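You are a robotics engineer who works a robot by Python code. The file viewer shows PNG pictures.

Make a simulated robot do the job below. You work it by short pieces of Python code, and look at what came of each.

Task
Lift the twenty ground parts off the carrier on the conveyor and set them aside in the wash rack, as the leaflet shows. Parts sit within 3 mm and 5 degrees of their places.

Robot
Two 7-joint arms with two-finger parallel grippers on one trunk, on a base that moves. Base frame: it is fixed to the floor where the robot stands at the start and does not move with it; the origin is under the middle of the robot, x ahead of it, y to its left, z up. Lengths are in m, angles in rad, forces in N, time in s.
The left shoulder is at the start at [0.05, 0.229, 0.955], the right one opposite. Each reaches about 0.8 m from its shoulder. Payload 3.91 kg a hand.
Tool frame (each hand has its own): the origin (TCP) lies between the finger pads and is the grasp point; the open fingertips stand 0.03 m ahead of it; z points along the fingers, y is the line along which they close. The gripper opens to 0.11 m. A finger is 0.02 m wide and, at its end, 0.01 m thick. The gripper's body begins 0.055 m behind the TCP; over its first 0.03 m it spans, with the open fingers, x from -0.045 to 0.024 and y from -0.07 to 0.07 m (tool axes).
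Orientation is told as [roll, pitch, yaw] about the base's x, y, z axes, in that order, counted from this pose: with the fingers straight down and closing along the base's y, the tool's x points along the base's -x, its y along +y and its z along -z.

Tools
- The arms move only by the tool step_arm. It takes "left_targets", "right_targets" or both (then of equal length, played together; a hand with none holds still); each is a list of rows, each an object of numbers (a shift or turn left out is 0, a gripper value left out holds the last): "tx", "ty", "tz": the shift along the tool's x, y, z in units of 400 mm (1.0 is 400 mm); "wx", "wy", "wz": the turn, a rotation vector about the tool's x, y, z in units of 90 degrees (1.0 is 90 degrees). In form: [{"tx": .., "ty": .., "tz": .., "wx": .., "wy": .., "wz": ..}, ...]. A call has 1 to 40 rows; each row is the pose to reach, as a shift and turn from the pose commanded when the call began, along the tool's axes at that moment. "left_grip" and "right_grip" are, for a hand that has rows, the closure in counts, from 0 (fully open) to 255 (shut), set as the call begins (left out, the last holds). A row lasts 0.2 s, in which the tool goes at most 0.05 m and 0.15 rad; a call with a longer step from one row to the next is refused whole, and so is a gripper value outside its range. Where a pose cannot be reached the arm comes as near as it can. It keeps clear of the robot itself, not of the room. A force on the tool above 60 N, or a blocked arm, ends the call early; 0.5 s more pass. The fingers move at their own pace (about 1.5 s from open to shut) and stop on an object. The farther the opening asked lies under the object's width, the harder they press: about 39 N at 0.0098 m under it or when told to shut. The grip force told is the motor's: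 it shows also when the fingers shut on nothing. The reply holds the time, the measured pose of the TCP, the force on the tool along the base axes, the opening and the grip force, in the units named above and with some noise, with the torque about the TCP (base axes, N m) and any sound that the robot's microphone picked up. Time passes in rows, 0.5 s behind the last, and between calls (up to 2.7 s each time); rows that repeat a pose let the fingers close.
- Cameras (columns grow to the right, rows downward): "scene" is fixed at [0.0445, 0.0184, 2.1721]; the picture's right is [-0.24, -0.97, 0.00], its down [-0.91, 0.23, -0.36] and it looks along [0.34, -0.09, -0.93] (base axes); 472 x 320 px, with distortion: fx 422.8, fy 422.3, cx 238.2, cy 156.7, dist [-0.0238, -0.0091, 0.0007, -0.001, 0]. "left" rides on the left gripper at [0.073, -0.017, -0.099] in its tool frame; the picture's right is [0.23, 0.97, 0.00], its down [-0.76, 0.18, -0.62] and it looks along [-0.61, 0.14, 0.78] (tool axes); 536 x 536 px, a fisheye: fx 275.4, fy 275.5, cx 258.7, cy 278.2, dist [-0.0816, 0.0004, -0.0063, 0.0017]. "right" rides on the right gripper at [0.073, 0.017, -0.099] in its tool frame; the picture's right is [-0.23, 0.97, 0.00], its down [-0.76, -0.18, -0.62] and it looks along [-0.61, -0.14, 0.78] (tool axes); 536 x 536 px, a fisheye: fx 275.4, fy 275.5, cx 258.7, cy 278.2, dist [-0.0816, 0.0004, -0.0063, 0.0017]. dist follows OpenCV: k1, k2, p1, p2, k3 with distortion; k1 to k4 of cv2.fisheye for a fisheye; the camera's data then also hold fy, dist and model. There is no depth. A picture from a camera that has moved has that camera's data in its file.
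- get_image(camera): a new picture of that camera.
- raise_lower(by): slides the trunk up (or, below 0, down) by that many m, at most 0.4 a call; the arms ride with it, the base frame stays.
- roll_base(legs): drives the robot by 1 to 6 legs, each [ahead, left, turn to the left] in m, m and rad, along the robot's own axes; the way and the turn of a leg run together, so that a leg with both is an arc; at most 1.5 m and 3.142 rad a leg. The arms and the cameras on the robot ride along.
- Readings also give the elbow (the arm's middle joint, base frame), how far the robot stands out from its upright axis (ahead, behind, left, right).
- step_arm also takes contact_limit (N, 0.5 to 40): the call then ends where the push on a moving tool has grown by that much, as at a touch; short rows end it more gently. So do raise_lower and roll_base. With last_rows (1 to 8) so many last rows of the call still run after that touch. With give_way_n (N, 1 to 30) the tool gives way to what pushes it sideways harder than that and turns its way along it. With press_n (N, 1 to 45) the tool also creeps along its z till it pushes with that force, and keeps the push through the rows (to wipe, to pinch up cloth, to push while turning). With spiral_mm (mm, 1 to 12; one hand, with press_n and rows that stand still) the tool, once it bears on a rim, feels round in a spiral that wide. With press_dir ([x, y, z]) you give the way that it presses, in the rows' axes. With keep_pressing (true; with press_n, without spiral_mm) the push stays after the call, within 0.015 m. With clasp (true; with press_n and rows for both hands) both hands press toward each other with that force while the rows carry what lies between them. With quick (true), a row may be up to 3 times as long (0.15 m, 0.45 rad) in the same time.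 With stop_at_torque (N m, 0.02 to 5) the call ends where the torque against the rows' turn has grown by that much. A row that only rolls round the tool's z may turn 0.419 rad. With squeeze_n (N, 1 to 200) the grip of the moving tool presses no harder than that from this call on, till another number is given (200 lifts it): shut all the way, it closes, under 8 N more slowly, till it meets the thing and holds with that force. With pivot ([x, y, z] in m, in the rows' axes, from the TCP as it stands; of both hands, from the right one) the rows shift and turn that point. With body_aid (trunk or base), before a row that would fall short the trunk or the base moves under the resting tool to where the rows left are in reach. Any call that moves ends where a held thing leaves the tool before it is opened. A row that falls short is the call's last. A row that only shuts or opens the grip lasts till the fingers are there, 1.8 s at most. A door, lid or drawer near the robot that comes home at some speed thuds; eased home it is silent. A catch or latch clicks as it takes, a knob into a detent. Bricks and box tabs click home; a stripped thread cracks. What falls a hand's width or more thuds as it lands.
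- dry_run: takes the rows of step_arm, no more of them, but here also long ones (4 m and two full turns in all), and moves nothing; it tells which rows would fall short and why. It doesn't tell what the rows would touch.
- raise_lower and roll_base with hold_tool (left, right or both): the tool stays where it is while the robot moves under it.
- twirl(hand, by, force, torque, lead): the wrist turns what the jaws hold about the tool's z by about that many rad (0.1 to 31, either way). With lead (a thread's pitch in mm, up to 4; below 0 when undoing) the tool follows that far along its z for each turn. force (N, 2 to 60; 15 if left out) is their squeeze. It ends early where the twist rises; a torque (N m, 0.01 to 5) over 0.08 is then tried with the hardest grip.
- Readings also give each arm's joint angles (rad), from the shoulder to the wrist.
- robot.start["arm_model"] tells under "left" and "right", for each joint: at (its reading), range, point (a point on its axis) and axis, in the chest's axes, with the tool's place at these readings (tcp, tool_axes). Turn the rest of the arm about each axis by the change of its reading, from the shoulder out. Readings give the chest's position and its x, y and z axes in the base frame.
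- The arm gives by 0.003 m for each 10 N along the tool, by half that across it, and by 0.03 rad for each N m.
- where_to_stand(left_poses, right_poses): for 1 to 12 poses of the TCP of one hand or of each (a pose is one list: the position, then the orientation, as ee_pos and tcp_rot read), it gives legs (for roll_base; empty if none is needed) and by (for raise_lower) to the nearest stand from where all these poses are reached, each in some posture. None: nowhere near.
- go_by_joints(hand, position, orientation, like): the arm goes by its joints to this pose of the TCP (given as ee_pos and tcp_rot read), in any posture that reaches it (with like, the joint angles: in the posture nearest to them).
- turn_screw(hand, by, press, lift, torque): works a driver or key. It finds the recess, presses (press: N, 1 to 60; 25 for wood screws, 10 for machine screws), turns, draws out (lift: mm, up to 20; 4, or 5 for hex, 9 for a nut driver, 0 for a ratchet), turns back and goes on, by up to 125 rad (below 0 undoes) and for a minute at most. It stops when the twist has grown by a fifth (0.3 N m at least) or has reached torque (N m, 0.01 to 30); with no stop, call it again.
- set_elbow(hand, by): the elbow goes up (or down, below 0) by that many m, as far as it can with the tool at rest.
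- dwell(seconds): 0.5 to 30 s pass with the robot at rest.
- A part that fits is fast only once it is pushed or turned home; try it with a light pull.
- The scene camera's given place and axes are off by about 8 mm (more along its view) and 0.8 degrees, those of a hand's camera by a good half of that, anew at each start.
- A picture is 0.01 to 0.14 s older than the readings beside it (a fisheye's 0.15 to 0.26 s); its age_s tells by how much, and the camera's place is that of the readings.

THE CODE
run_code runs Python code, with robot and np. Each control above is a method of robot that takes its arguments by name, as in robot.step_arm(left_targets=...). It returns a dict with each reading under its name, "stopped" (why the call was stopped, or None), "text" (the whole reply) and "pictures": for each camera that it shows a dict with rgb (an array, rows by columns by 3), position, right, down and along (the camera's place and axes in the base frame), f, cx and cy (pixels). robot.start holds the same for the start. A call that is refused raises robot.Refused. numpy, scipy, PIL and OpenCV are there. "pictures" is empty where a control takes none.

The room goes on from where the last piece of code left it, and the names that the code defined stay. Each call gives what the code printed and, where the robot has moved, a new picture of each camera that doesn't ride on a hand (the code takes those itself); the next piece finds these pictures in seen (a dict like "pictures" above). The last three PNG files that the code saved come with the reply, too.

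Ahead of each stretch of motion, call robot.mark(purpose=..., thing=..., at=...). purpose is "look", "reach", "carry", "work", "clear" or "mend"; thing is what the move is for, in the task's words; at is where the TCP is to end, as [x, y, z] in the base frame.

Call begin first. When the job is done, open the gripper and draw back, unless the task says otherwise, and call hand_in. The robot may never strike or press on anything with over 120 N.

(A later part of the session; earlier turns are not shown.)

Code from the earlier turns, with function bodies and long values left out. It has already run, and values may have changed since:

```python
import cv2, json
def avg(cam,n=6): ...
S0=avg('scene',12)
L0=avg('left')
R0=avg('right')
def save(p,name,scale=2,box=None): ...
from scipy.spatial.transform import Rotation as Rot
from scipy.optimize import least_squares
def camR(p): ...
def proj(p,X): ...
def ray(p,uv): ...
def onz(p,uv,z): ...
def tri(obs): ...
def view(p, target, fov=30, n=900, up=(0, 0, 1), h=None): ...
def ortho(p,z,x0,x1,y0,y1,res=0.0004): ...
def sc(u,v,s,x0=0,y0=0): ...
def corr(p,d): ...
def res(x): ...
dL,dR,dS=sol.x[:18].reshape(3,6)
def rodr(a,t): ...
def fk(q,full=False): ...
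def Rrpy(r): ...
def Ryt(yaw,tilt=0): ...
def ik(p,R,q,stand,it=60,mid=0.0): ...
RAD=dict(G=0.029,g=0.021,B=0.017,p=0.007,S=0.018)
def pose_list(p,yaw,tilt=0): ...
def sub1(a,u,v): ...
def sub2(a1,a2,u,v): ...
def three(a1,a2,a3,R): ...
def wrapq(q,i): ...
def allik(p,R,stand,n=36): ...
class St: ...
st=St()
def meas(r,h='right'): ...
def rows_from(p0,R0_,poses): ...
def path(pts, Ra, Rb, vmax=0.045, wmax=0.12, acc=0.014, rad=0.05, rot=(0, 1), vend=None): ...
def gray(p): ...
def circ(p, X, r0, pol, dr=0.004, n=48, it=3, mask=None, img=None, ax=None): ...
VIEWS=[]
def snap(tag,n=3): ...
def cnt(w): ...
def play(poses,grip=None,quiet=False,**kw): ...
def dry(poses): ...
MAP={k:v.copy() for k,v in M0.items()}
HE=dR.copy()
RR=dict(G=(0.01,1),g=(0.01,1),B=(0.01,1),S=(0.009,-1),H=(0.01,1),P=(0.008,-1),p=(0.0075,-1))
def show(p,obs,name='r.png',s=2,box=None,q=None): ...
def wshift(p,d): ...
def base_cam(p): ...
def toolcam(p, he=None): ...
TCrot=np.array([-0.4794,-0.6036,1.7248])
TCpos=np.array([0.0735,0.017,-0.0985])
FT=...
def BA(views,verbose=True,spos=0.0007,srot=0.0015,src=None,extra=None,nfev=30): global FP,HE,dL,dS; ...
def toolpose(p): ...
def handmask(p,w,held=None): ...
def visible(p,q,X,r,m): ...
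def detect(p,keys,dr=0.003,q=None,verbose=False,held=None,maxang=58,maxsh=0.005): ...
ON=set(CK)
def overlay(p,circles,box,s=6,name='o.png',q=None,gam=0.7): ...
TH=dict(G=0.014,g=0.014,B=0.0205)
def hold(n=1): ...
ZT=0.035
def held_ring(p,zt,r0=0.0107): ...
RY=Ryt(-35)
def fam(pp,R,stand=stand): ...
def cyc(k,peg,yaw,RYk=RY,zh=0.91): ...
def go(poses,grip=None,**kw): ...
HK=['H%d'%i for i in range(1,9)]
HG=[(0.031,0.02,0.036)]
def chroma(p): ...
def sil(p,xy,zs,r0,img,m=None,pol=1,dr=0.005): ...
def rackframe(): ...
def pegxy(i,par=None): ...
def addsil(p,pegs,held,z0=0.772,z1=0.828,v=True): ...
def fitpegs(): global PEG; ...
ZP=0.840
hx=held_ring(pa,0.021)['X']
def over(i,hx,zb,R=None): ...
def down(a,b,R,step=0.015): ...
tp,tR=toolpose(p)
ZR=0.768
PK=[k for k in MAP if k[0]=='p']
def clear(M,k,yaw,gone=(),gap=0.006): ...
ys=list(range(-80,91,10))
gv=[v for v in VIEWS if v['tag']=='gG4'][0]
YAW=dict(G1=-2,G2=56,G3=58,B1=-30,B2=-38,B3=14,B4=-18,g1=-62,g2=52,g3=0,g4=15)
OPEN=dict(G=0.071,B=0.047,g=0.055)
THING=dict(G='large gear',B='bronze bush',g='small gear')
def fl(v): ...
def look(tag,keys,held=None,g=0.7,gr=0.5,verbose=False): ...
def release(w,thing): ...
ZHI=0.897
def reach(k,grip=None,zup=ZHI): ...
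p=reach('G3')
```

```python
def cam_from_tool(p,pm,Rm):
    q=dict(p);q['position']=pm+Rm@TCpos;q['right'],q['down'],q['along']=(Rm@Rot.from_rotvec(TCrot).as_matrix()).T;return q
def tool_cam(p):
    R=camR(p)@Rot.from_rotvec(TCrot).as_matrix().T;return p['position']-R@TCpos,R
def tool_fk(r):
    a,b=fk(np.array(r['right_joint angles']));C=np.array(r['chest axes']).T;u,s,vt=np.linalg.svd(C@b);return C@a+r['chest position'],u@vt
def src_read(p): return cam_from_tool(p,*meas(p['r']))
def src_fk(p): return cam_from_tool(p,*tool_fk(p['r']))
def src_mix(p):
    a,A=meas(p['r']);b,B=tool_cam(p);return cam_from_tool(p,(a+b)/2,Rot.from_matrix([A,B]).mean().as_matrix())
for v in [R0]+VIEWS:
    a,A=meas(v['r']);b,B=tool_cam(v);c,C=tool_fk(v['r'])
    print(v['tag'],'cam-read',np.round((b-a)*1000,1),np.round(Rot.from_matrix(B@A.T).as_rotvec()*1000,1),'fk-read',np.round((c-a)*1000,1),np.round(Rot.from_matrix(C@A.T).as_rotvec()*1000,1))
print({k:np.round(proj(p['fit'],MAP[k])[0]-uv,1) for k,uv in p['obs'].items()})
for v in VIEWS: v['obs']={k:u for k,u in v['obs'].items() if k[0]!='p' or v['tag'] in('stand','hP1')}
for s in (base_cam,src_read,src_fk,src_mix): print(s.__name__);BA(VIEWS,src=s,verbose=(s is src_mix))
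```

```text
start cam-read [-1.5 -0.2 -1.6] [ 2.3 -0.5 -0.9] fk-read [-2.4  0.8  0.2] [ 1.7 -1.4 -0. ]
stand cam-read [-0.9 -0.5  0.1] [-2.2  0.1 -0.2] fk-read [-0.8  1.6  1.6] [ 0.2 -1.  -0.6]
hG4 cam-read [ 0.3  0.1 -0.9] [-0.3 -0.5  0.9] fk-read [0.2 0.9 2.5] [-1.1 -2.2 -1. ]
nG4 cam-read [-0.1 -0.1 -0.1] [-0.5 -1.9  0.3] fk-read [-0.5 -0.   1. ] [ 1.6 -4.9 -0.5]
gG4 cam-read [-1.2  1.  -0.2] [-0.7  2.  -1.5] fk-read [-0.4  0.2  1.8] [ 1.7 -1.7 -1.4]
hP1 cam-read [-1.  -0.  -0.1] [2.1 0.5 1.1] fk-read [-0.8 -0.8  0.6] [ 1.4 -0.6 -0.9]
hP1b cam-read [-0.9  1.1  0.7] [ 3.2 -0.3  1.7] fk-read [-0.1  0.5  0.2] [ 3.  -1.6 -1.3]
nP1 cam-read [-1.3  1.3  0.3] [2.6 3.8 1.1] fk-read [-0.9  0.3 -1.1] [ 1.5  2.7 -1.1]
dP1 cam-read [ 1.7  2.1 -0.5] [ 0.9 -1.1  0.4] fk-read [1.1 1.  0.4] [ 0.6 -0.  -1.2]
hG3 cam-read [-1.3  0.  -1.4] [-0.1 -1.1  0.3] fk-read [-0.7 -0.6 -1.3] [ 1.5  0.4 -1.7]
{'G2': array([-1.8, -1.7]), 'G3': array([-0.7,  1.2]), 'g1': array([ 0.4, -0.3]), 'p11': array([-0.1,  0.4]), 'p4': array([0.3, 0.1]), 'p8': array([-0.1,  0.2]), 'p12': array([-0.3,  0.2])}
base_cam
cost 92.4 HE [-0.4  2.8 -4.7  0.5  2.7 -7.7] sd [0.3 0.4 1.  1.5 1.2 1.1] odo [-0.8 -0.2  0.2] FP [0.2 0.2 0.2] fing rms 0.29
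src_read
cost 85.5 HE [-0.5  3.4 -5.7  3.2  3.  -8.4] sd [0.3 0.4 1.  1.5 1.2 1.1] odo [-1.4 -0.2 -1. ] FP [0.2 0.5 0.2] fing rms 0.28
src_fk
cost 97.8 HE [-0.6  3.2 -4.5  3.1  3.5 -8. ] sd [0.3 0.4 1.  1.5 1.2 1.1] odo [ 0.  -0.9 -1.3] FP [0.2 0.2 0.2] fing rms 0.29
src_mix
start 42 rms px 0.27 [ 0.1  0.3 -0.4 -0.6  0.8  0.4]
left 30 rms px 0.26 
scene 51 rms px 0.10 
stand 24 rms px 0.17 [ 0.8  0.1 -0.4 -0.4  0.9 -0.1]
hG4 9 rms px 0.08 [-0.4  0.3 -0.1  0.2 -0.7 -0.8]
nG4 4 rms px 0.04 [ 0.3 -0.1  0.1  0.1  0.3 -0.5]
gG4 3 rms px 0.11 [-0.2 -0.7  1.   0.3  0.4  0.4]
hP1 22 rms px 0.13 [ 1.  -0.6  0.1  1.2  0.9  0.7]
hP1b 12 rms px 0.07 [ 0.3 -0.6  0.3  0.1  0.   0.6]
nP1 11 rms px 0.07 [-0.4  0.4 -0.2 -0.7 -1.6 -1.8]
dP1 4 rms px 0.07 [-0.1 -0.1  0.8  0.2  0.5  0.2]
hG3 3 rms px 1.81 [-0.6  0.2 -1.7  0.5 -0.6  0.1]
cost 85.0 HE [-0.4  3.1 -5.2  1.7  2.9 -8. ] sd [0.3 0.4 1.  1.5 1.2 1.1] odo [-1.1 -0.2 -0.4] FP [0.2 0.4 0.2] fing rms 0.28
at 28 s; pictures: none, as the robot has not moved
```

```python
base_cam=src_mix
keep=p['obs'];p['obs']={};BA(VIEWS,verbose=False)
q=corr(src_mix(p),HE)
o={}
for k in ['G2','G3','g1','g2','Sh','Sb','Sg','B2','p2','p3','p4','p7','p12','p8']:
    r0,pol=RR[k[0]];c=circ(q,MAP[k],r0,pol,dr=0.005)
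    if c: print(k,np.round((c['X']-MAP[k])[:2]*1000,1),'r %.4f rms %.4f n %.2f'%(c['r'],c['rms'],c['n']),np.round(c['uv'],1));o[k]=c['uv']
ks=['G2','G3','g1','g2','Sh','Sb','p4','p7','p12']
s=least_squares(lambda d:np.r_[((proj(corr(q,d),[MAP[k] for k in ks])-np.array([o[k] for k in ks]))/0.4).ravel(),d/0.01],np.zeros(6),x_scale=0.001,loss='soft_l1')
print(s.x*1000,dict(zip(ks,np.round(s.fun[:-6].reshape(-1,2)*0.4,1).tolist())))
overlay(p,[(MAP[k],RR[k[0]][0],(255,0,0)) for k in o]+[(MAP[k],RAD[k[0]],(0,255,0)) for k in('G2','G3','g1','g2')],(90,10,400,300),4,q=q)
```

```text
cost 55.3 HE [-0.4  2.9 -3.9  1.4  2.4 -7.7] sd [0.3 0.4 1.2 1.5 1.2 1.1] odo [-1.3 -0.4 -0.5] FP [0.1 0.  0.1] fing rms 0.31
G2 [-0.2  5. ] r 0.0099 rms 0.0002 n 1.00 [219.2  64.7]
G3 [-2.6  1.4] r 0.0100 rms 0.0001 n 1.00 [261.6 216.1]
g1 [0.6 1.6] r 0.0104 rms 0.0002 n 1.00 [338.9 121.4]
g2 [-3.   5.1] r 0.0102 rms 0.0002 n 1.00 [137.2 141.1]
Sh [-7.2  2.9] r 0.0088 rms 0.0002 n 1.00 [113.  276.9]
Sb [-4.6  4.6] r 0.0102 rms 0.0007 n 0.58 [  6.9 220.3]
Sg [-3.4 -0.6] r 0.0106 rms 0.0008 n 0.42 [ 11.2 265. ]
B2 [ 1.1 -5.9] r 0.0093 rms 0.0003 n 1.00 [440.8 275. ]
p2 [2.6 2.3] r 0.0098 rms 0.0007 n 0.73 [202.   17.7]
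p3 [-0.8  2.9] r 0.0060 rms 0.0004 n 1.00 [300.5  91.5]
p4 [-0.6  0.7] r 0.0061 rms 0.0004 n 1.00 [375.4 190.8]
p7 [-2.2  5.1] r 0.0062 rms 0.0004 n 1.00 [121.4  93.7]
p12 [-2.4  2.7] r 0.0062 rms 0.0002 n 1.00 [204.9 167.2]
p8 [-2.2  0.9] r 0.0061 rms 0.0003 n 0.96 [288.7 250.4]
[-3.3347  0.9849 -5.5172 -5.2289  2.8598  1.372 ] {'G2': [-0.3, -1.2], 'G3': [-0.1, 0.1], 'g1': [0.9, 0.1], 'g2': [-0.9, -0.3], 'Sh': [0.0, 1.0], 'Sb': [2.6, -0.3], 'p4': [-0.9, -0.2], 'p7': [0.1, 0.1], 'p12': [0.3, 0.3]}
at 28 s; pictures: o.png
```

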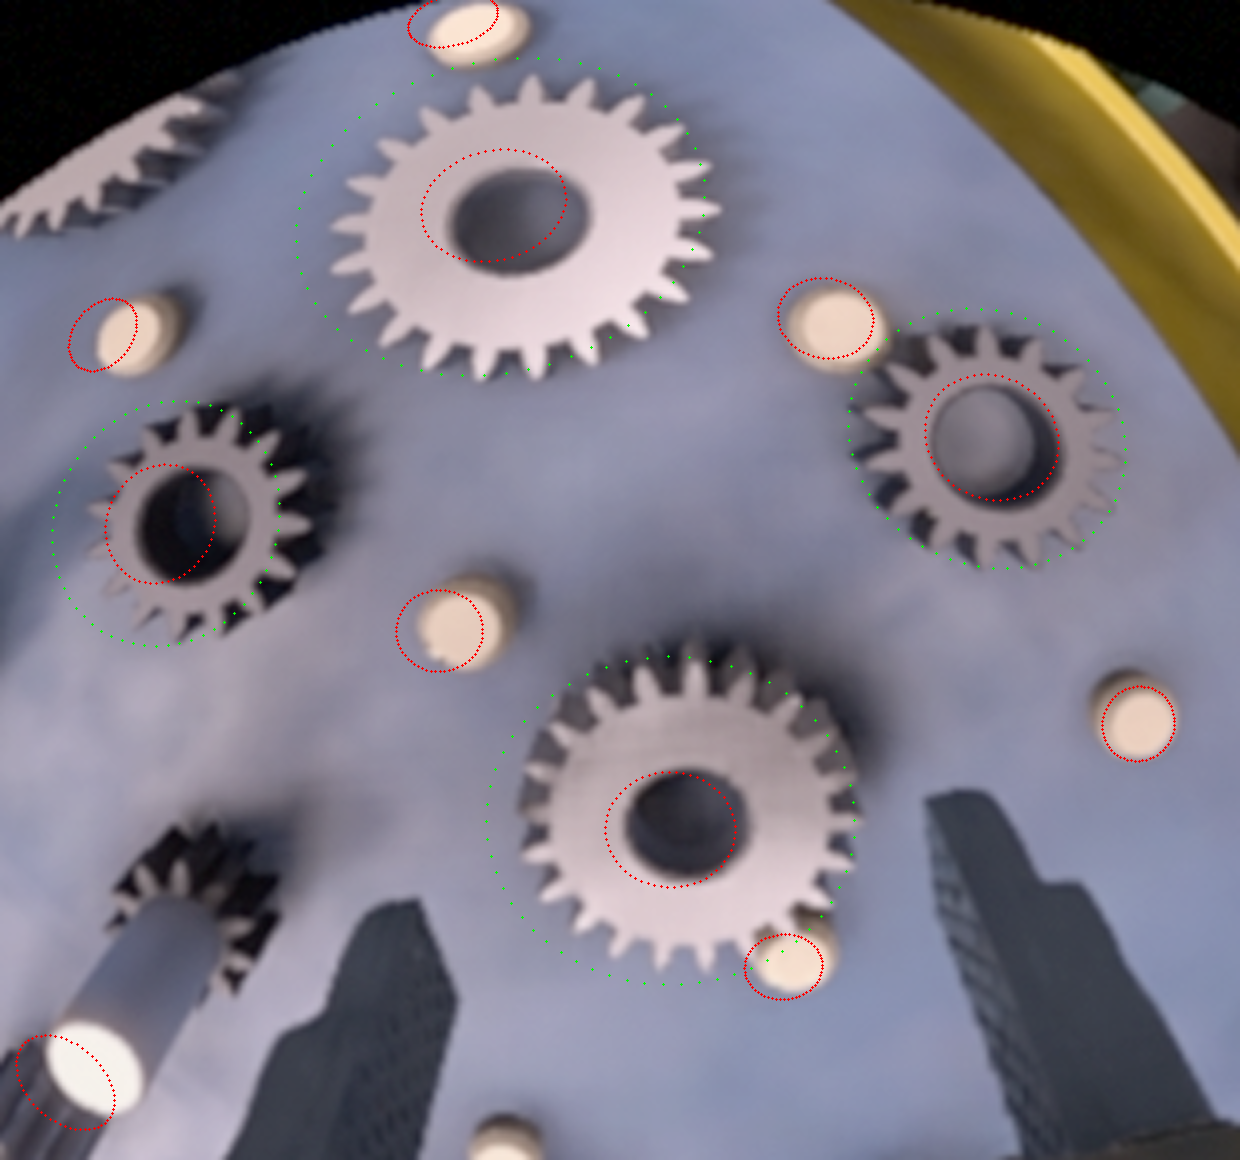

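```python
for i in range(3):
    rr=robot.get_image(camera='right');p2=rr['pictures']['right'];print(rr['text'],rr['taken'],p2['position'],p2['age_s'],p['position'],p['age_s'])
    q2=corr(p2,HE)
    print([ (k,np.round(circ(q2,MAP[k],*RR[k[0]],dr=0.005)['uv'],1)) for k in ['G2','G3','g1','g2','Sh']])
```

```text
taken  [0.6033 0.16   0.8003] 0.237 [0.6033 0.16   0.8003] 0.237
[('G2', array([219.2,  64.7])), ('G3', array([261.6, 216.1])), ('g1', array([338.9, 121.4])), ('g2', array([137.2, 141.1])), ('Sh', array([112.9, 277. ]))]
taken  [0.6033 0.16   0.8003] 0.237 [0.6033 0.16   0.8003] 0.237
[('G2', array([219.2,  64.7])), ('G3', array([261.6, 216.1])), ('g1', array([339. , 121.4])), ('g2', array([137.2, 141.1])), ('Sh', array([113. , 276.9]))]
taken  [0.6033 0.16   0.8003] 0.237 [0.6033 0.16   0.8003] 0.237
[('G2', array([219.2,  64.7])), ('G3', array([261.6, 216.1])), ('g1', array([339. , 121.4])), ('g2', array([137.2, 141. ])), ('Sh', array([112.8, 277. ]))]
at 28 s; pictures: none, as the robot has not moved
```

```python
r=robot.dwell(seconds=0.5);st.r=r;print(r['right_ee_pos'],r['right_tcp_rot'],r['right_force'],r['time_s'])
VIEWS.remove(p) if False else VIEWS.pop()
p=snap('hG3');q=corr(src_mix(p),HE)
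for k in ['G2','G3','g1','g2','Sh']:
    c=circ(q,MAP[k],*RR[k[0]],dr=0.005);print(k,np.round((c['X']-MAP[k])[:2]*1000,1),np.round(c['uv'],1),'%.4f'%c['r'])
```

```text
[0.6577, 0.2128, 0.703] [-0.003, 0.001, 1.013] [-0.1, 0.0, 0.2] 28.1
G2 [-0.3  3.1] [216.8  62.8] 0.0103
G3 [0.3 3.9] [261.2 221.3] 0.0105
g1 [-0.7  3.4] [342.4 122.4] 0.0109
g2 [0.5 2.7] [131.5 143.5] 0.0108
Sh [2.  2.8] [108.1 284.8] 0.0094
at 28 s; pictures: scene
```

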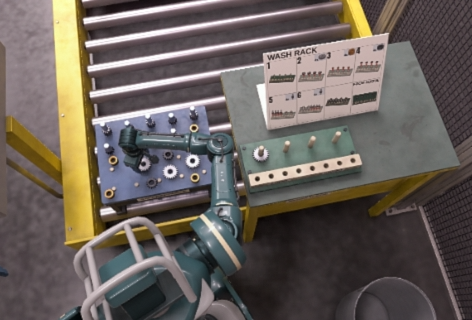

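```python
import inspect
LOOSE={'stand':(0.002,0.003),'hG4':(0.005,0.003),'nG4':(0.004,0.003),'hP1b':(0.004,0.003),'nP1':(0.003,0.003)}
def BA(views,verbose=True,spos=0.0008,srot=0.002,src=None,extra=None):
    global HE,dL,dS,FP
    src=src or base_cam
    views=[v for v in views if len(v['obs'])>0 or v is views[-1]]
    allv=[R0,L0,S0]+views;cn={}
    for p in allv:
        for k in p['obs']: cn[k]=cn.get(k,0)+1
    ks=[k for k in MAP if cn.get(k,0)>=2];ix={k:i for i,k in enumerate(ks)};nv=len(views)+1;o=24+6*nv
    SG=np.array([np.repeat(LOOSE.get(v['tag'],(spos,srot)),3) for v in [R0]+views])
    G=[[ix[k] for k in ks if k[0]==c] for c in 'GgBpHPs']+[[ix[k] for k in g if k in ix] for g in (['cFR','cFL','cBR'],['lfBL','lfBR','tFL'],['Sa','Sb','Se','Sf'],['Sc','Sd','Sg','Sh'])];G=[g for g in G if len(g)>1]
    def cam(i,x,p):
        if i==0: return wshift(corr(corr(p,x[24:30]),x[:6]),x[18:21])
        if i==1: return wshift(corr(p,x[6:12]),x[18:21])
        if i==2: return corr(p,x[12:18])
        return corr(corr(p,x[24+6*(i-2):30+6*(i-2)]),x[:6])
    pre=[]
    for i,p in enumerate(allv):
        kk=[k for k in p['obs'] if k in ix];sg=np.array([(0.25 if k[0] in 'GgBHS' or i==2 else 0.7) for k in kk])
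        pp=src(p) if i not in(1,2) else p;pp={k:pp[k] for k in('position','right','down','along','f','fy','cx','cy','dist','model')}
        cols=[list(range(6))+[18,19,20]+list(range(24,30)),list(range(6,12))+[18,19,20],list(range(12,18))][i] if i<3 else list(range(6))+list(range(24+6*(i-2),30+6*(i-2)))
        pre.append((np.array([ix[k] for k in kk],int),np.array([p['obs'][k] for k in kk]).reshape(-1,2),sg[:,None],pp,cols))
    tc={k:R0[k] for k in('f','fy','cx','cy','dist','model')}
    def fv(i,x,X):
        j,uv,sg,pp,_=pre[i];return ((proj(cam(i,x,pp),X)-uv)/sg).ravel()
    def fo(x):
        X=x[o:].reshape(-1,3)
        r=[x[:3]/0.003,x[3:6]/0.005,x[6:9]/0.003,x[9:12]/0.005,x[12:15]/0.008,x[15:18]/0.01,x[18:21]/0.002,(x[24:o].reshape(-1,6)/SG).ravel(),x[21:24]/[0.002,0.0005,0.002]]
        for g in G: r.append((X[g,2]-X[g,2].mean())/0.0003)
        return np.concatenate(r)
    def ff(x):
        P=np.array([[sx*(0.009+x[21]),s*(w/2+x[22]),0.03+x[23]] for w,s,sx,_ in FT])
        r=((proj(toolcam(tc,x[:6]),P)-np.array([u for *_,u in FT]))/0.8).ravel()
        return r if extra is None else np.r_[r,extra(x[:6])]
    x=np.r_[HE,dL,dS,np.zeros(6),np.concatenate([v.get('dev',np.zeros(6)) for v in [R0]+views]),np.array([MAP[k] for k in ks]).ravel()];N=len(x);h=1e-6
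    r0=fo(np.zeros(N));Jo=np.array([fo(e)-r0 for e in np.eye(N)]).T;Ho=Jo.T@Jo
    for it in range(7):
        H=Ho.copy();ro=fo(x);g=Jo.T@ro;cost=ro@ro/2;X=x[o:].reshape(-1,3)
        rf=ff(x);cols=[0,1,2,3,4,5,21,22,23];J=np.array([(ff(x+h*np.eye(1,N,c)[0])-rf)/h for c in cols]).T
        H[np.ix_(cols,cols)]+=J.T@J;g[cols]+=J.T@rf;cost+=rf@rf/2
        for i,(j,uv,sg,pp,cols) in enumerate(pre):
            if not len(j): continue
            e=fv(i,x,X[j]);J=np.zeros((len(e),len(cols)+3*len(j)))
            for a,c in enumerate(cols): J[:,a]=(fv(i,x+h*np.eye(1,N,c)[0],X[j])-e)/h
            for a in range(3):
                d=(fv(i,x,X[j]+h*np.eye(3)[a])-e)/h;J[np.arange(len(e)),len(cols)+3*(np.arange(len(e))//2)+a]=d
            w=1/(1+e*e/(4 if it>1 else 400));cc=list(cols)+[o+3*a+b for a in j for b in range(3)]
            H[np.ix_(cc,cc)]+=J.T@(J*w[:,None]);g[cc]+=J.T@(w*e);cost+=2*np.log1p(e*e/4).sum()
        x=x-np.linalg.solve(H,g)
    HE,dL,dS,FP=x[:6].copy(),x[6:12].copy(),x[12:18].copy(),x[21:24].copy()
    for k,i in ix.items(): MAP[k]=x[o+3*i:o+3*i+3].copy()
    sd=np.sqrt(np.diag(np.linalg.inv(H)))
    for i,p in enumerate(allv):
        j,uv,sg,pp,_=pre[i];p['fit']=dict(cam(i,x,pp),rgb=p['rgb']);p['dev']=x[24+6*max(i-2,0):30+6*max(i-2,0)].copy()
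        if verbose and len(j) and (verbose is True or i>=len(allv)-verbose): print('  ',p['tag'],len(j),'rms px %.2f'%np.sqrt(np.mean((proj(p['fit'],x[o:].reshape(-1,3)[j])-uv)**2)),np.round(p['dev']*1000,1) if i not in(1,2) else '')
    print('   cost %.1f'%cost,'HE',np.round(HE*1000,1),'sd',np.round(sd[:6]*1000,1),'FP',np.round(FP*1000,1),'fing %.2f'%(0.8*np.sqrt(np.mean(rf[:16]**2))))
    return {k:sd[o+3*i:o+3*i+3] for k,i in ix.items()}
RR.update(G=(0.0104,1),g=(0.0104,1),B=(0.0104,1),S=(0.0093,-1),p=(0.0066,-1))
p['obs']=detect(p,sorted(ON)+PK,dr=0.005,maxsh=0.007,q=q,verbose=False)
BA(VIEWS);tp,tR=toolpose(p);print(tp,meas(st.r)[0],MAP['G3'],sorted(p['obs']))
print('tip',toolpose(gv)[0][2]-(MAP['G4'][2]-0.014),'top in tool',toolpose(gv)[0][2]-MAP['G4'][2],'rack floor contact',toolpose([v for v in VIEWS if v['tag']=='dP1'][0])[0],pegxy(1),MAP['H1']);fitpegs()
```

```text
start 42 rms px 0.28 [ 0.2  0.4 -0.6 -1.4  1.1  0.3]
   left 30 rms px 0.31 
   scene 51 rms px 0.10 
   stand 24 rms px 0.15 [ 1.6  0.5 -1.4 -1.  -0.5 -0.9]
   hG4 9 rms px 0.08 [-0.2  1.1 -1.2  0.9 -1.2 -1.3]
   nG4 4 rms px 0.04 [ 0.5  0.5 -1.   0.2 -0.4 -1.2]
   gG4 3 rms px 0.04 [ 0.  -0.1 -0.1 -0.1  0.1  0. ]
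   hP1 22 rms px 0.14 [ 0.9 -0.4 -0.3  1.7  1.2  0.9]
   hP1b 12 rms px 0.07 [ 0.4 -0.7 -0.2 -0.1  0.4  0.4]
   nP1 11 rms px 0.06 [-0.2  0.5 -0.8 -0.6 -1.5 -2.1]
   dP1 4 rms px 0.06 [ 0.  -0.1  0.3  0.3  0.5  0.1]
   hG3 11 rms px 0.23 [-0.9 -1.1  0.1  1.4 -0.4 -0.2]
   cost 54.0 HE [-0.6  2.  -4.3  1.8  3.6 -7.3] sd [0.3 1.  1.4 1.8 1.6 1.5] FP [0.2 0.6 2.1] fing 0.27
[0.6571 0.2115 0.7015] [0.6577 0.2128 0.703 ] [0.657  0.2127 0.6499] ['G2', 'G3', 'Sh', 'g1', 'g2', 'p11', 'p12', 'p3', 'p4', 'p7', 'p8']
tip 0.03363838492256577 top in tool 0.019638384922565755 rack floor contact [ 0.5385 -0.2066  0.8036] [ 0.5372 -0.2054] [ 0.4469 -0.1668  0.7996]
PEG [92.3001 -0.0922 89.7831] [-0.   0.   0.2 -0.4  0.  -0.1 -0.2]
at 28 s; pictures: none, as the robot has not moved
```

```python
ZT=0.034;ZR=0.7695;ZP=0.8405
st.p,st.R=meas(st.r)[0]*0.3+tp*0.7,tR
def tail(ps,n=2): return ps+[ps[-1]]*n
def grasp(k):
    global HX,HK_
    c=MAP[k].copy();R=Ryt(YAW[k]);gap=0.002 if k[0]!='B' else 0.003
    tg=np.r_[c[:2],c[2]-TH[k[0]]+gap+ZT];mid=np.r_[c[:2],st.p[2]-0.008]
    r=go([(mid,R),((mid+tg)/2,R),(tg,R)],contact_limit=8)
    if r['stopped'] or r['right_force'][2]>4: raise RuntimeError('touch')
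    r=play(hold(1),255);ON.discard(k)
    p=snap('g'+k);p['obs']=detect(p,sorted(ON)+PK,held=[(RAD[k[0]]+0.002,0.012,0.036)]);BA(VIEWS,verbose=1);tp,tR=toolpose(p)
    zt=tp[2]-MAP[k][2];h=held_ring(p,zt);HX=h['X'];HK_=k
    print('  held',np.round(HX*1000,1),'r %.4f rms %.5f n %.2f'%(h['r'],h['rms'],h['n']),'w',r['right_width'])
    if abs(r['right_width']-2*RAD[k[0]])>0.005 or np.linalg.norm(HX[:2])>0.004: raise RuntimeError('odd grip')
    return p
def heldmask(): return [(RAD[HK_[0]]+0.002,HX[2]-0.001,HX[2]+TH[HK_[0]]+0.001)]
def carry(i,R=None):
    R=RY if R is None else R;k=HK_;zb=HX[2]+TH[k[0]];hov=over(i,HX,ZP+zb+0.012,R)
    pts=[st.p,np.r_[st.p[:2],0.80],(0.565,-0.09,ZHI),np.r_[hov[:2]+[0.001,0.03],ZHI+0.003],hov]
    robot.mark(purpose='carry',thing=THING[k[0]],at=fl(over(i,HX,FLOOR[i]+zb,R)))
    go(tail(path(pts,st.R,R,rad=[0.045,0.08,0.025],rot=(0.15,0.85))))
    p=look('c'+k,sorted(ON)+HK,held=heldmask());tp,tR=toolpose(p);h=held_ring(p,HX[2])
    print('  held now',np.round((h['X']-HX)*1000,1),'r %.4f'%h['r'],'bore-peg',np.round(((tp+tR@HX)[:2]-pegxy(i))*1000,1),'gap',round((tp[2]-zb-ZP)*1000,1))
    show(p,p['obs']);return p
FLOOR={1:ZR+0.014,2:ZR,3:ZR,4:ZR}
grasp('G3');p=carry(2)
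```

```text
t 29.7 n 3 pos [0.6585 0.2132 0.6722] err [1.5 0.5 0.3] [8. 7. 2.] F [0.4, -0.2, -0.2] w 0.0713 0.0 q [1.185, 0.621, -1.384, 1.473, 1.274, -1.492, 0.209] elb [0.5382, -0.0623, 0.8912] 
    ["right joints allow a turn about the tool's z of: [3.142, -3.142]"]
t 30.8 n 1 pos [0.6584 0.213  0.6725] err [1.4 0.3 0.6] [8. 6. 2.] F [0.1, -0.7, 0.0] w 0.0564 38.1 q [1.185, 0.623, -1.384, 1.475, 1.272, -1.492, 0.211] elb [0.5382, -0.0623, 0.8912] 
    ["right joints allow a turn about the tool's z of: [3.142, -3.142]"]
   gG3 6 rms px 0.18 [-0.4 -1.   0.   0.4 -0.7  0.8]
   cost 56.9 HE [-0.6  1.9 -4.7  1.5  3.7 -7.2] sd [0.3 1.  1.3 1.8 1.6 1.5] FP [0.3 0.7 2.3] fing 0.28
  held [ 0.4 -0.4 21.1] r 0.0105 rms 0.00017 n 1.00 w 0.0564
t 35.7 n 24 pos [ 0.5316 -0.2963  0.886 ] err [-0.5 -1.4 -1.6] [ 5.  4. -0.] F [0.0, -1.2, -2.2] w 0.0564 38.9 q [1.347, 2.08, -1.197, 1.775, 1.721, -1.721, 0.728] elb [0.2354, -0.3121, 1.0308] 
    ["right joints allow a turn about the tool's z of: [2.269, -3.665]"]
   cG3 8 rms px 0.06 [-0.1  0.5 -0.   0.2  0.8 -0.3]
   cost 58.4 HE [-0.7  2.  -4.7  1.9  3.9 -6.8] sd [0.3 1.  1.3 1.7 1.5 1.3] FP [0.3 0.7 2.3] fing 0.28
  fit-read [ 0.6  0.2 -0.5] fit-cmd [ 0.1 -1.2 -2. ] [5.7 2.8 0.2] ['B3', 'H2', 'H3', 'H4', 'H5', 'H6', 'H7', 'H8']
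  held now [0.1 0.4 0. ] r 0.0107 bore-peg [ 0.1 -1.4] gap 10.0
at 36 s; pictures: scene, r.png
```

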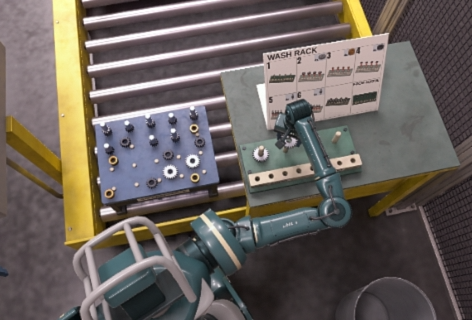

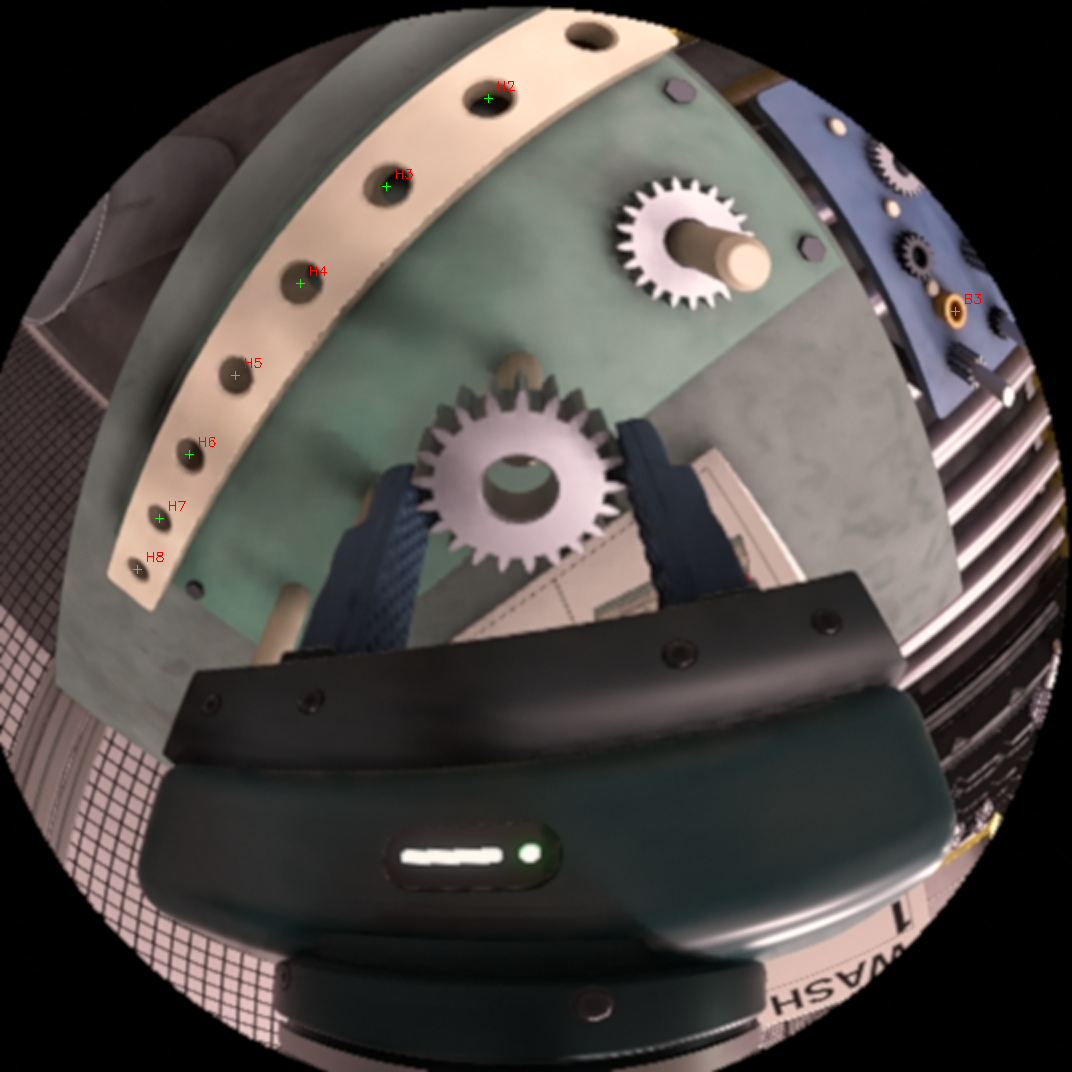

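```python
def place(i,R=None):
    R=RY if R is None else R;k=HK_;zb=HX[2]+TH[k[0]];f0=st.r['right_force'][2]
    a=over(i,HX,ZP+zb+0.003,R);b=over(i,HX,FLOOR[i]+zb-0.001,R)
    r=go(down(a,b,R),contact_limit=10)
    p=snap('d'+k);p['obs']=detect(p,HK,held=heldmask());BA(VIEWS,verbose=1);tp,tR=toolpose(p)
    off=tp[2]-zb-FLOOR[i];dF=r['right_force'][2]-f0
    print('  bottom over floor %.1f mm, push %.1f N, lateral'%(off*1000,dF),np.round(((tp+tR@HX)[:2]-pegxy(i))*1000,1))
    show(p,p['obs'])
    if r['stopped']: st.p,st.R=tp,tR
    if off>0.0035: raise RuntimeError('not down')
    FLOOR[i]+=TH[k[0]];return p
p=place(2)
```

```text
t 39.3 n 7 pos [ 0.5325 -0.2942  0.8059] err [0.4 0.4 2.3] [ 5. -3. -2.] F [-2.5, -2.6, 5.9] w 0.0565 38.6 q [1.323, 2.091, -1.44, 1.817, 1.676, -1.456, 0.731] elb [0.2338, -0.3144, 1.0255] 
    ["right joints allow a turn about the tool's z of: [2.269, -3.665]"]
   dG3 2 rms px 0.13 [-0.5  1.7 -0.8 -1.  -0.9 -1. ]
   cost 63.5 HE [-0.7  2.1 -4.6  2.2  3.9 -6.4] sd [0.3 1.  1.3 1.7 1.4 1.3] FP [0.3 0.6 2.1] fing 0.28
  bottom over floor 2.8 mm, push 8.1 N, lateral [ 0.1 -0.3]
at 39 s; pictures: scene, r.png
```

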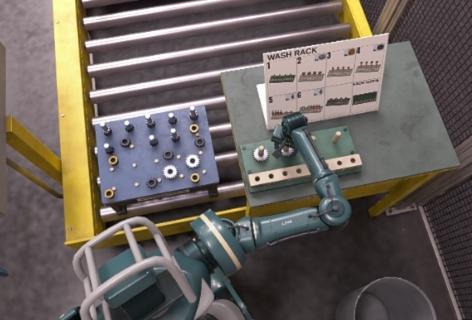

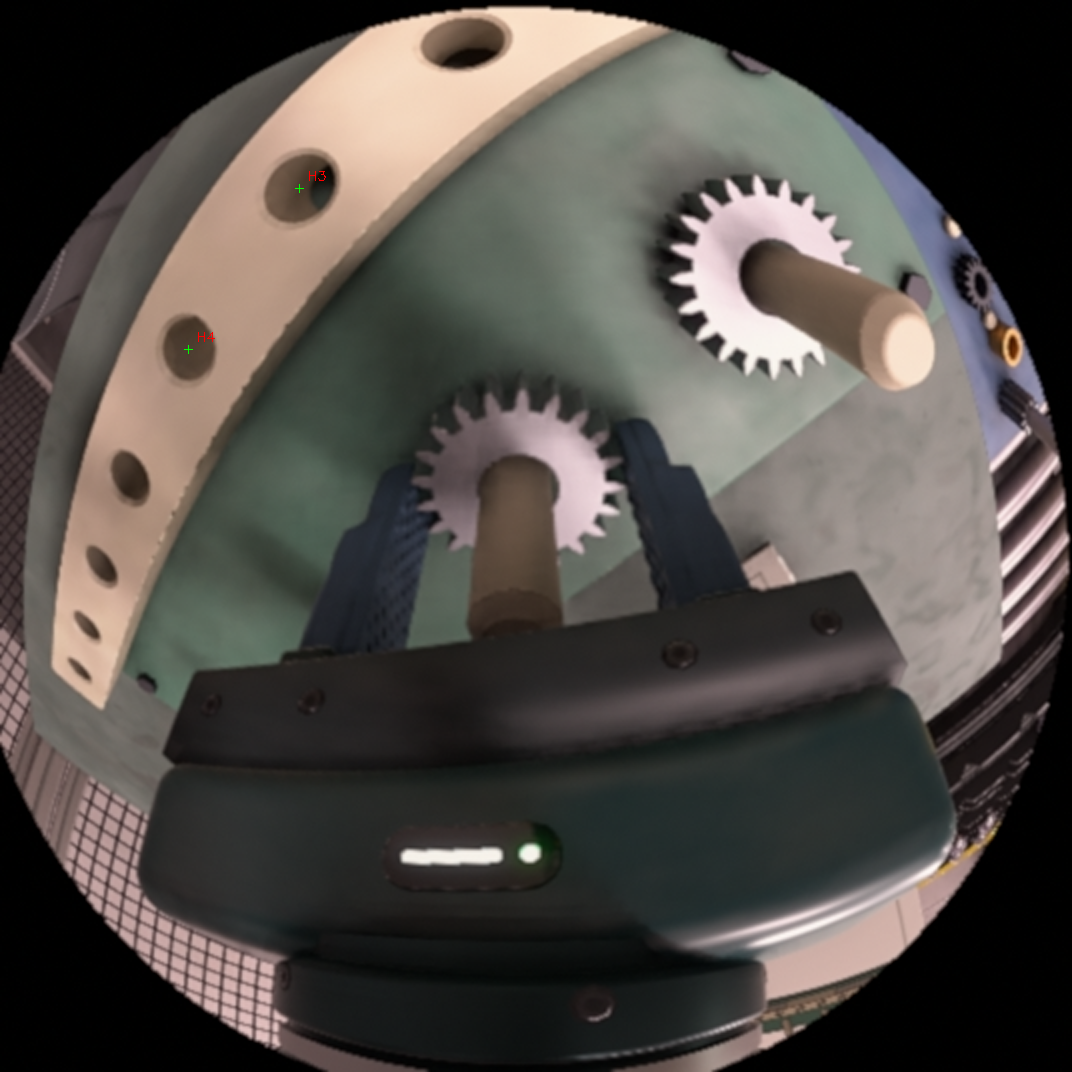

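```python
VIEWS[-1]['obs']={};LOOSE['dP1']=(0.002,0.003)
ZR=0.7703;FLOOR={1:ZR+0.014,2:ZR+0.014,3:ZR,4:ZR}
def place(i,R=None):
    R=RY if R is None else R;k=HK_;zb=HX[2]+TH[k[0]];f0=st.r['right_force'][2]
    a=over(i,HX,ZP+zb+0.003,R);b=over(i,HX,FLOOR[i]+zb-0.001,R)
    r=go(down(a,b,R),contact_limit=10)
    p=snap('d'+k,1);p['obs']={};tp,tR=meas(r)
    off=tp[2]-zb-FLOOR[i];dF=r['right_force'][2]-f0
    print('  bottom over floor %.1f mm, push %.1f N, lateral'%(off*1000,dF),np.round(((tp+tR@HX)[:2]-pegxy(i))*1000,1))
    save(p,'d.png',1.5)
    if off>0.003: raise RuntimeError('not down')
    FLOOR[i]+=TH[k[0]];return p
def reach(k,grip=None,zup=ZHI):
    c=MAP[k];R=Ryt(YAW[k]);hov=np.r_[c[:2],c[2]+ZT+0.018]
    pts=[st.p]+([np.r_[st.p[:2],zup+0.012]] if st.p[2]<zup-0.015 else [])+[(0.565,-0.10,zup),np.r_[c[:2],0.80],hov]
    rad=([0.022] if len(pts)==5 else [])+[0.08,0.045]
    robot.mark(purpose='reach',thing=THING[k[0]],at=fl(np.r_[c[:2],c[2]-TH[k[0]]+ZT+0.002]))
    go(tail(path(pts,st.R,R,rad=rad,rot=(0.2,0.85))),grip)
    p=look('h'+k,sorted(ON)+PK);tp,tR=toolpose(p)
    print('  part - tool',np.round((MAP[k]-tp)*1000,1),k in p['obs']);show(p,p['obs'],s=2,name='h.png')
    if k not in p['obs']: raise RuntimeError('part not seen')
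    return p
_play=play
def play(poses,grip=None,**kw):
    r=_play(poses,grip,quiet=True,**kw);pm,Rm=meas(r)
    print('t',r['time_s'],'n',len(poses),pm,'err',np.round((pm-poses[-1][0])*1000,1),np.round(Rot.from_matrix(Rm@poses[-1][1].T).as_rotvec()*1000),'F',r['right_force'],'w',r['right_width'],'q',np.round(r['right_joint angles'],2),'elb',np.round(r['right_elbow'],2),'STOP '+str(r['stopped']) if r['stopped'] else '')
    ex=[l for l in r['text'].split('\n') if not any(l.startswith(s) for s in('time_s','left_','right_','trunk','robot x','stands out','chest','right joints allow'))]
    if ex: print('   ',ex)
    return r
release(OPEN['G'],'large gear');reach('G2');grasp('G2');p=carry(3)
```

```text
t 40.7 n 1 [ 0.5324 -0.2942  0.806 ] err [0.3 0.4 2.4] [ 6. -2. -2.] F [-0.2, -0.4, 0.1] w 0.0702 q [ 1.32  2.09 -1.44  1.82  1.68 -1.46  0.73] elb [ 0.23 -0.31  1.03] 
t 45.6 n 24 [0.6003 0.1228 0.703 ] err [-1.1  0.5  0.7] [ 1.  1. -0.] F [-0.1, 0.7, 0.5] w 0.0702 q [ 1.06  0.95 -1.26  1.9   1.26 -1.56  0.32] elb [ 0.5  -0.16  0.9 ] 
   hG2 11 rms px 0.18 [-0.6 -0.  -0.6  0.2 -0.2 -0.5]
   cost 63.2 HE [-0.7  2.  -4.9  1.9  3.9 -6.9] sd [0.3 1.  1.3 1.7 1.4 1.3] FP [0.3 0.8 2.3] fing 0.28
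  fit-read [ 1.4  0.7 -0.2] fit-cmd [0.3 1.2 0.5] [0.1 1.6 0.8] ['B1', 'B3', 'G1', 'G2', 'g3', 'p1', 'p10', 'p12', 'p2', 'p6', 'p7']
  part - tool [ -0.5  -1.3 -52.4] True
t 47.2 n 3 [0.6014 0.1215 0.6731] err [ 0.2 -0.8  0.7] [ 2.  2. -0.] F [0.4, 0.8, -0.2] w 0.0702 q [ 1.01  0.94 -1.28  1.86  1.22 -1.5   0.3 ] elb [ 0.5  -0.16  0.89] 
t 48.3 n 1 [0.6012 0.1216 0.6732] err [-0.  -0.7  0.8] [1. 2. 2.] F [0.4, -0.6, -0.5] w 0.0564 q [ 1.01  0.94 -1.28  1.86  1.22 -1.5   0.3 ] elb [ 0.5  -0.16  0.89] 
   gG2 7 rms px 0.14 [-0.4  0.1  0.7 -0.2  0.1  0.3]
   cost 64.8 HE [-0.7  2.  -5.   1.9  4.1 -6.8] sd [0.3 1.  1.3 1.6 1.4 1.3] FP [0.3 0.8 2.3] fing 0.28
  held [-0.1 -0.4 21.7] r 0.0106 rms 0.00009 n 1.00 w 0.0564
t 53.0 n 23 [ 0.5256 -0.3855  0.8878] err [-0.3 -1.8 -0.4] [5. 0. 1.] F [0.0, 0.3, -2.4] w 0.0564 q [ 1.27  2.09 -1.19  1.47  1.71 -1.7   0.42] elb [ 0.24 -0.31  1.04] 
   cG2 5 rms px 0.07 [ 0.1 -0.6 -0.7  1.2  0.1  0.4]
   cost 67.1 HE [-0.8  2.  -4.9  2.1  4.7 -7.3] sd [0.3 0.9 1.3 1.6 1.3 1.2] FP [0.3 0.8 2.4] fing 0.28
  fit-read [-0.6  0.7 -0.1] fit-cmd [-1.  -1.1 -0.4] [5.5 2.2 1.8] ['H4', 'H5', 'H6', 'H7', 'H8']
  held now [0.2 0.4 0. ] r 0.0107 bore-peg [-1.4 -0.4] gap 11.6
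at 53 s; pictures: scene, h.png, r.png
```

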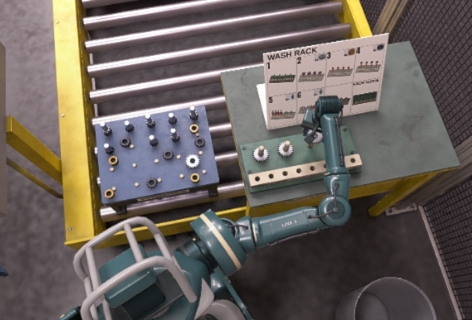

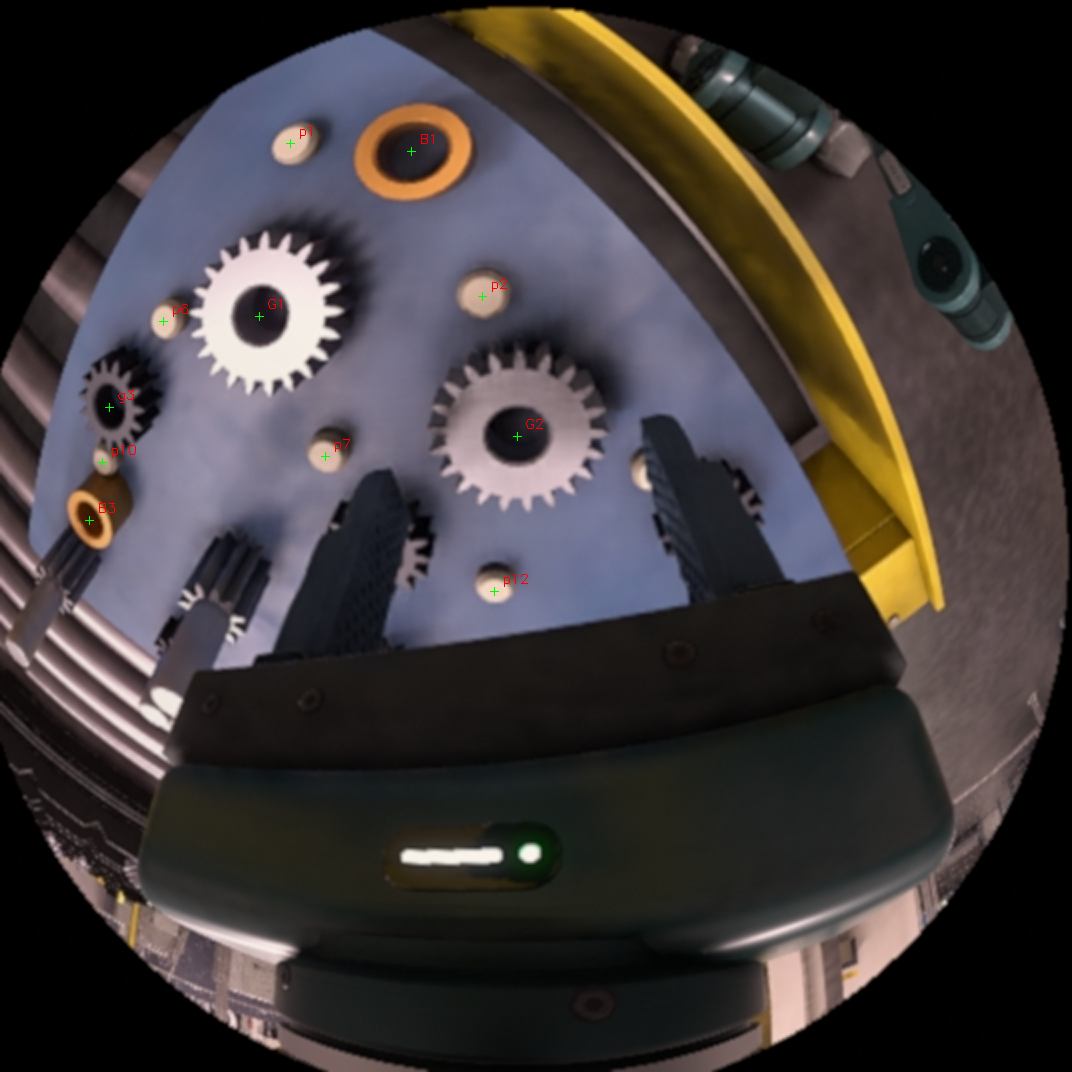

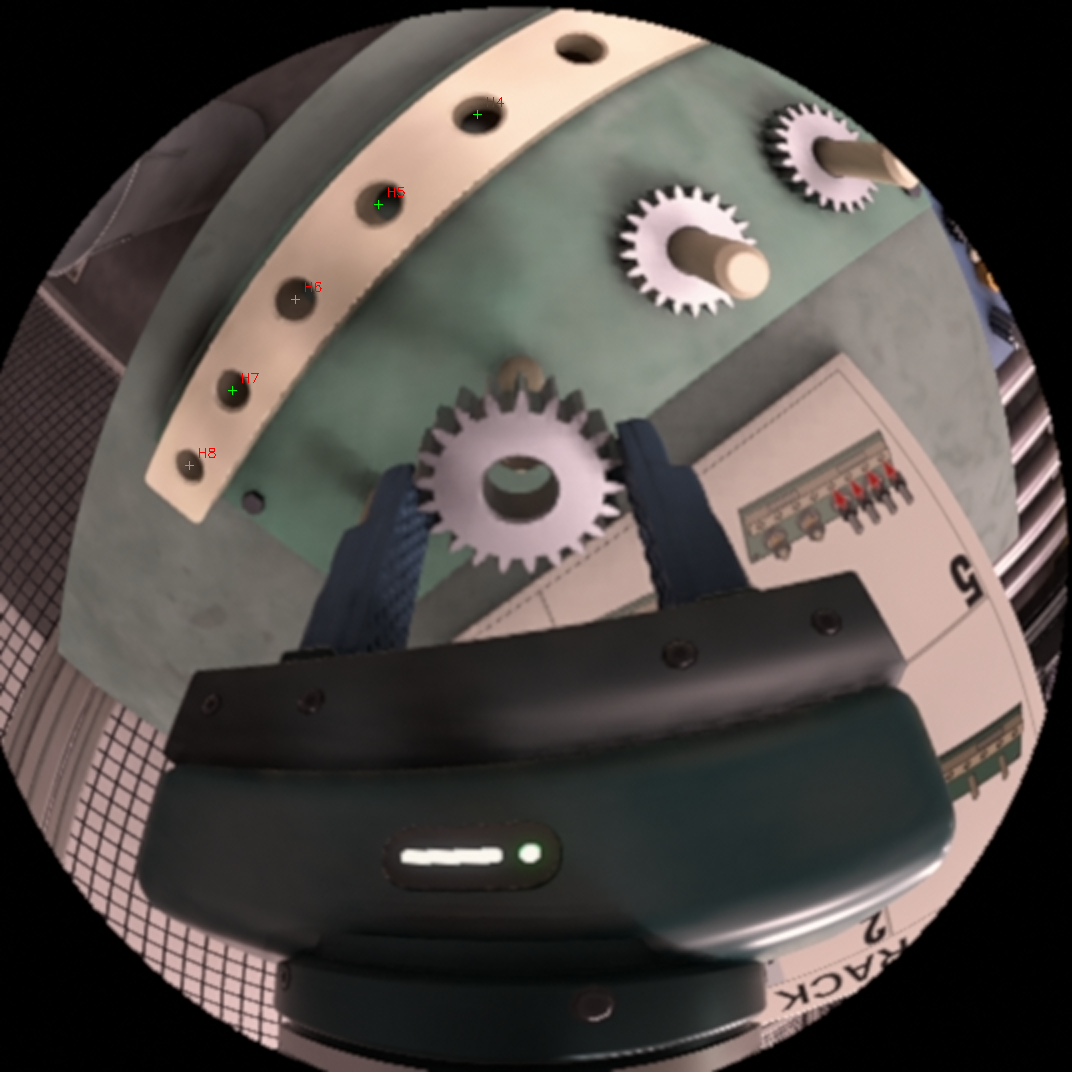

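```python
def leaf(p,res=0.0003,u0=0,u1=0.43,v0=0,v1=0.31):
    q=p['fit'] if 'fit' in p else corr(p,HE)
    a=MAP['lfBL'];eu=MAP['lfBR']-a;eu/=np.linalg.norm(eu);ev=MAP['lfTR']-MAP['lfBR'];ev-=eu*(ev@eu);ev/=np.linalg.norm(ev)
    U,Vv=np.meshgrid(np.arange(u0,u1,res),np.arange(v1,v0,-res));P=a+U[...,None]*eu+Vv[...,None]*ev
    uv=proj(q,P.reshape(-1,3)).reshape(*U.shape,2).astype(np.float32);return cv2.remap(p['rgb'],uv[...,0],uv[...,1],cv2.INTER_CUBIC)
p3v=p
place(3);release(OPEN['G'],'large gear');reach('G1');grasp('G1');R4=Ryt(-55);p=carry(4,R4)
save(leaf(p3v,0.00012,0,0.13,0.0,0.15),'lf3.png',1);save(leaf(p),'lf4.png',1)
```

```text
t 56.6 n 6 [ 0.5278 -0.3853  0.8071] err [ 1.5 -1.   2.1] [5. 0. 1.] F [0.1, -0.4, 5.2] w 0.0564 q [ 1.3   2.08 -1.45  1.5   1.72 -1.46  0.42] elb [ 0.24 -0.31  1.03] 
  bottom over floor 1.1 mm, push 7.6 N, lateral [ 1.5 -0.9]
t 57.6 n 1 [ 0.5279 -0.3853  0.8071] err [ 1.6 -1.   2.1] [ 4. -1.  1.] F [0.1, 0.5, -0.2] w 0.0704 q [ 1.29  2.08 -1.45  1.51  1.72 -1.46  0.42] elb [ 0.24 -0.31  1.03] 
t 61.7 n 20 [0.6219 0.0302 0.7018] err [ 0.3 -1.  -0.6] [-1. -2.  1.] F [0.2, 0.0, -0.2] w 0.0704 q [ 0.96  1.2  -1.15  1.91  1.32 -1.49  1.1 ] elb [ 0.46 -0.22  0.92] 
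   hG1 7 rms px 0.48 [ 0.2 -0.   0.4  0.2 -0.6 -0.4]
   cost 71.1 HE [-0.8  2.  -5.   2.2  4.5 -7.3] sd [0.3 0.9 1.3 1.6 1.3 1.2] FP [0.3 0.8 2.5] fing 0.29
  fit-read [ 0.5  0.7 -0.8] fit-cmd [ 0.8 -0.3 -1.4] [-1.1 -1.6  1.4] ['B1', 'G1', 'p1', 'p12', 'p2', 'p3', 'p8']
  part - tool [ -0.9   0.2 -50.5] True
t 63.3 n 3 [0.6235 0.0303 0.6729] err [ 2.  -0.9  0.4] [ 1. -2.  1.] F [0.2, 0.3, -0.2] w 0.0704 q [ 0.91  1.17 -1.18  1.87  1.27 -1.43  1.09] elb [ 0.46 -0.22  0.91] 
t 64.4 n 1 [0.6238 0.0301 0.6728] err [ 2.3 -1.1  0.3] [2. 1. 3.] F [0.3, 0.7, -0.2] w 0.0564 q [ 0.92  1.17 -1.18  1.86  1.28 -1.43  1.09] elb [ 0.46 -0.22  0.91] 
   gG1 4 rms px 0.29 [ 0.  -1.1  0.4  0.8 -0.2 -0. ]
   cost 73.5 HE [-0.8  2.  -5.   2.2  4.5 -7.3] sd [0.3 0.9 1.3 1.6 1.3 1.2] FP [0.3 0.8 2.5] fing 0.29
  held [ 1.1 -0.1 20.9] r 0.0106 rms 0.00012 n 1.00 w 0.0564
t 68.6 n 20 [ 0.5204 -0.4772  0.8871] err [-1.1 -2.2 -0.3] [ 0.  3. -3.] F [0.0, -0.8, -2.6] w 0.0564 q [ 1.17  1.98 -1.14  1.01  1.67 -1.7   0.43] elb [ 0.27 -0.31  1.03] 
   cG1 3 rms px 0.05 [ 0.3  0.3 -0.1 -0.4  0.   0.1]
   cost 73.9 HE [-0.7  2.  -5.1  2.3  4.3 -7. ] sd [0.3 0.9 1.3 1.6 1.3 1.1] FP [0.3 0.8 2.5] fing 0.29
  fit-read [ 0.4  0.3 -0.1] fit-cmd [-0.7 -1.9 -0.4] [ 0.2  1.9 -2.6] ['H6', 'H7', 'H8']
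  held now [0.2 0.6 0. ] r 0.0104 bore-peg [-0.5 -2. ] gap 11.6
at 69 s; pictures: scene, r.png, lf3.png, lf4.png
```

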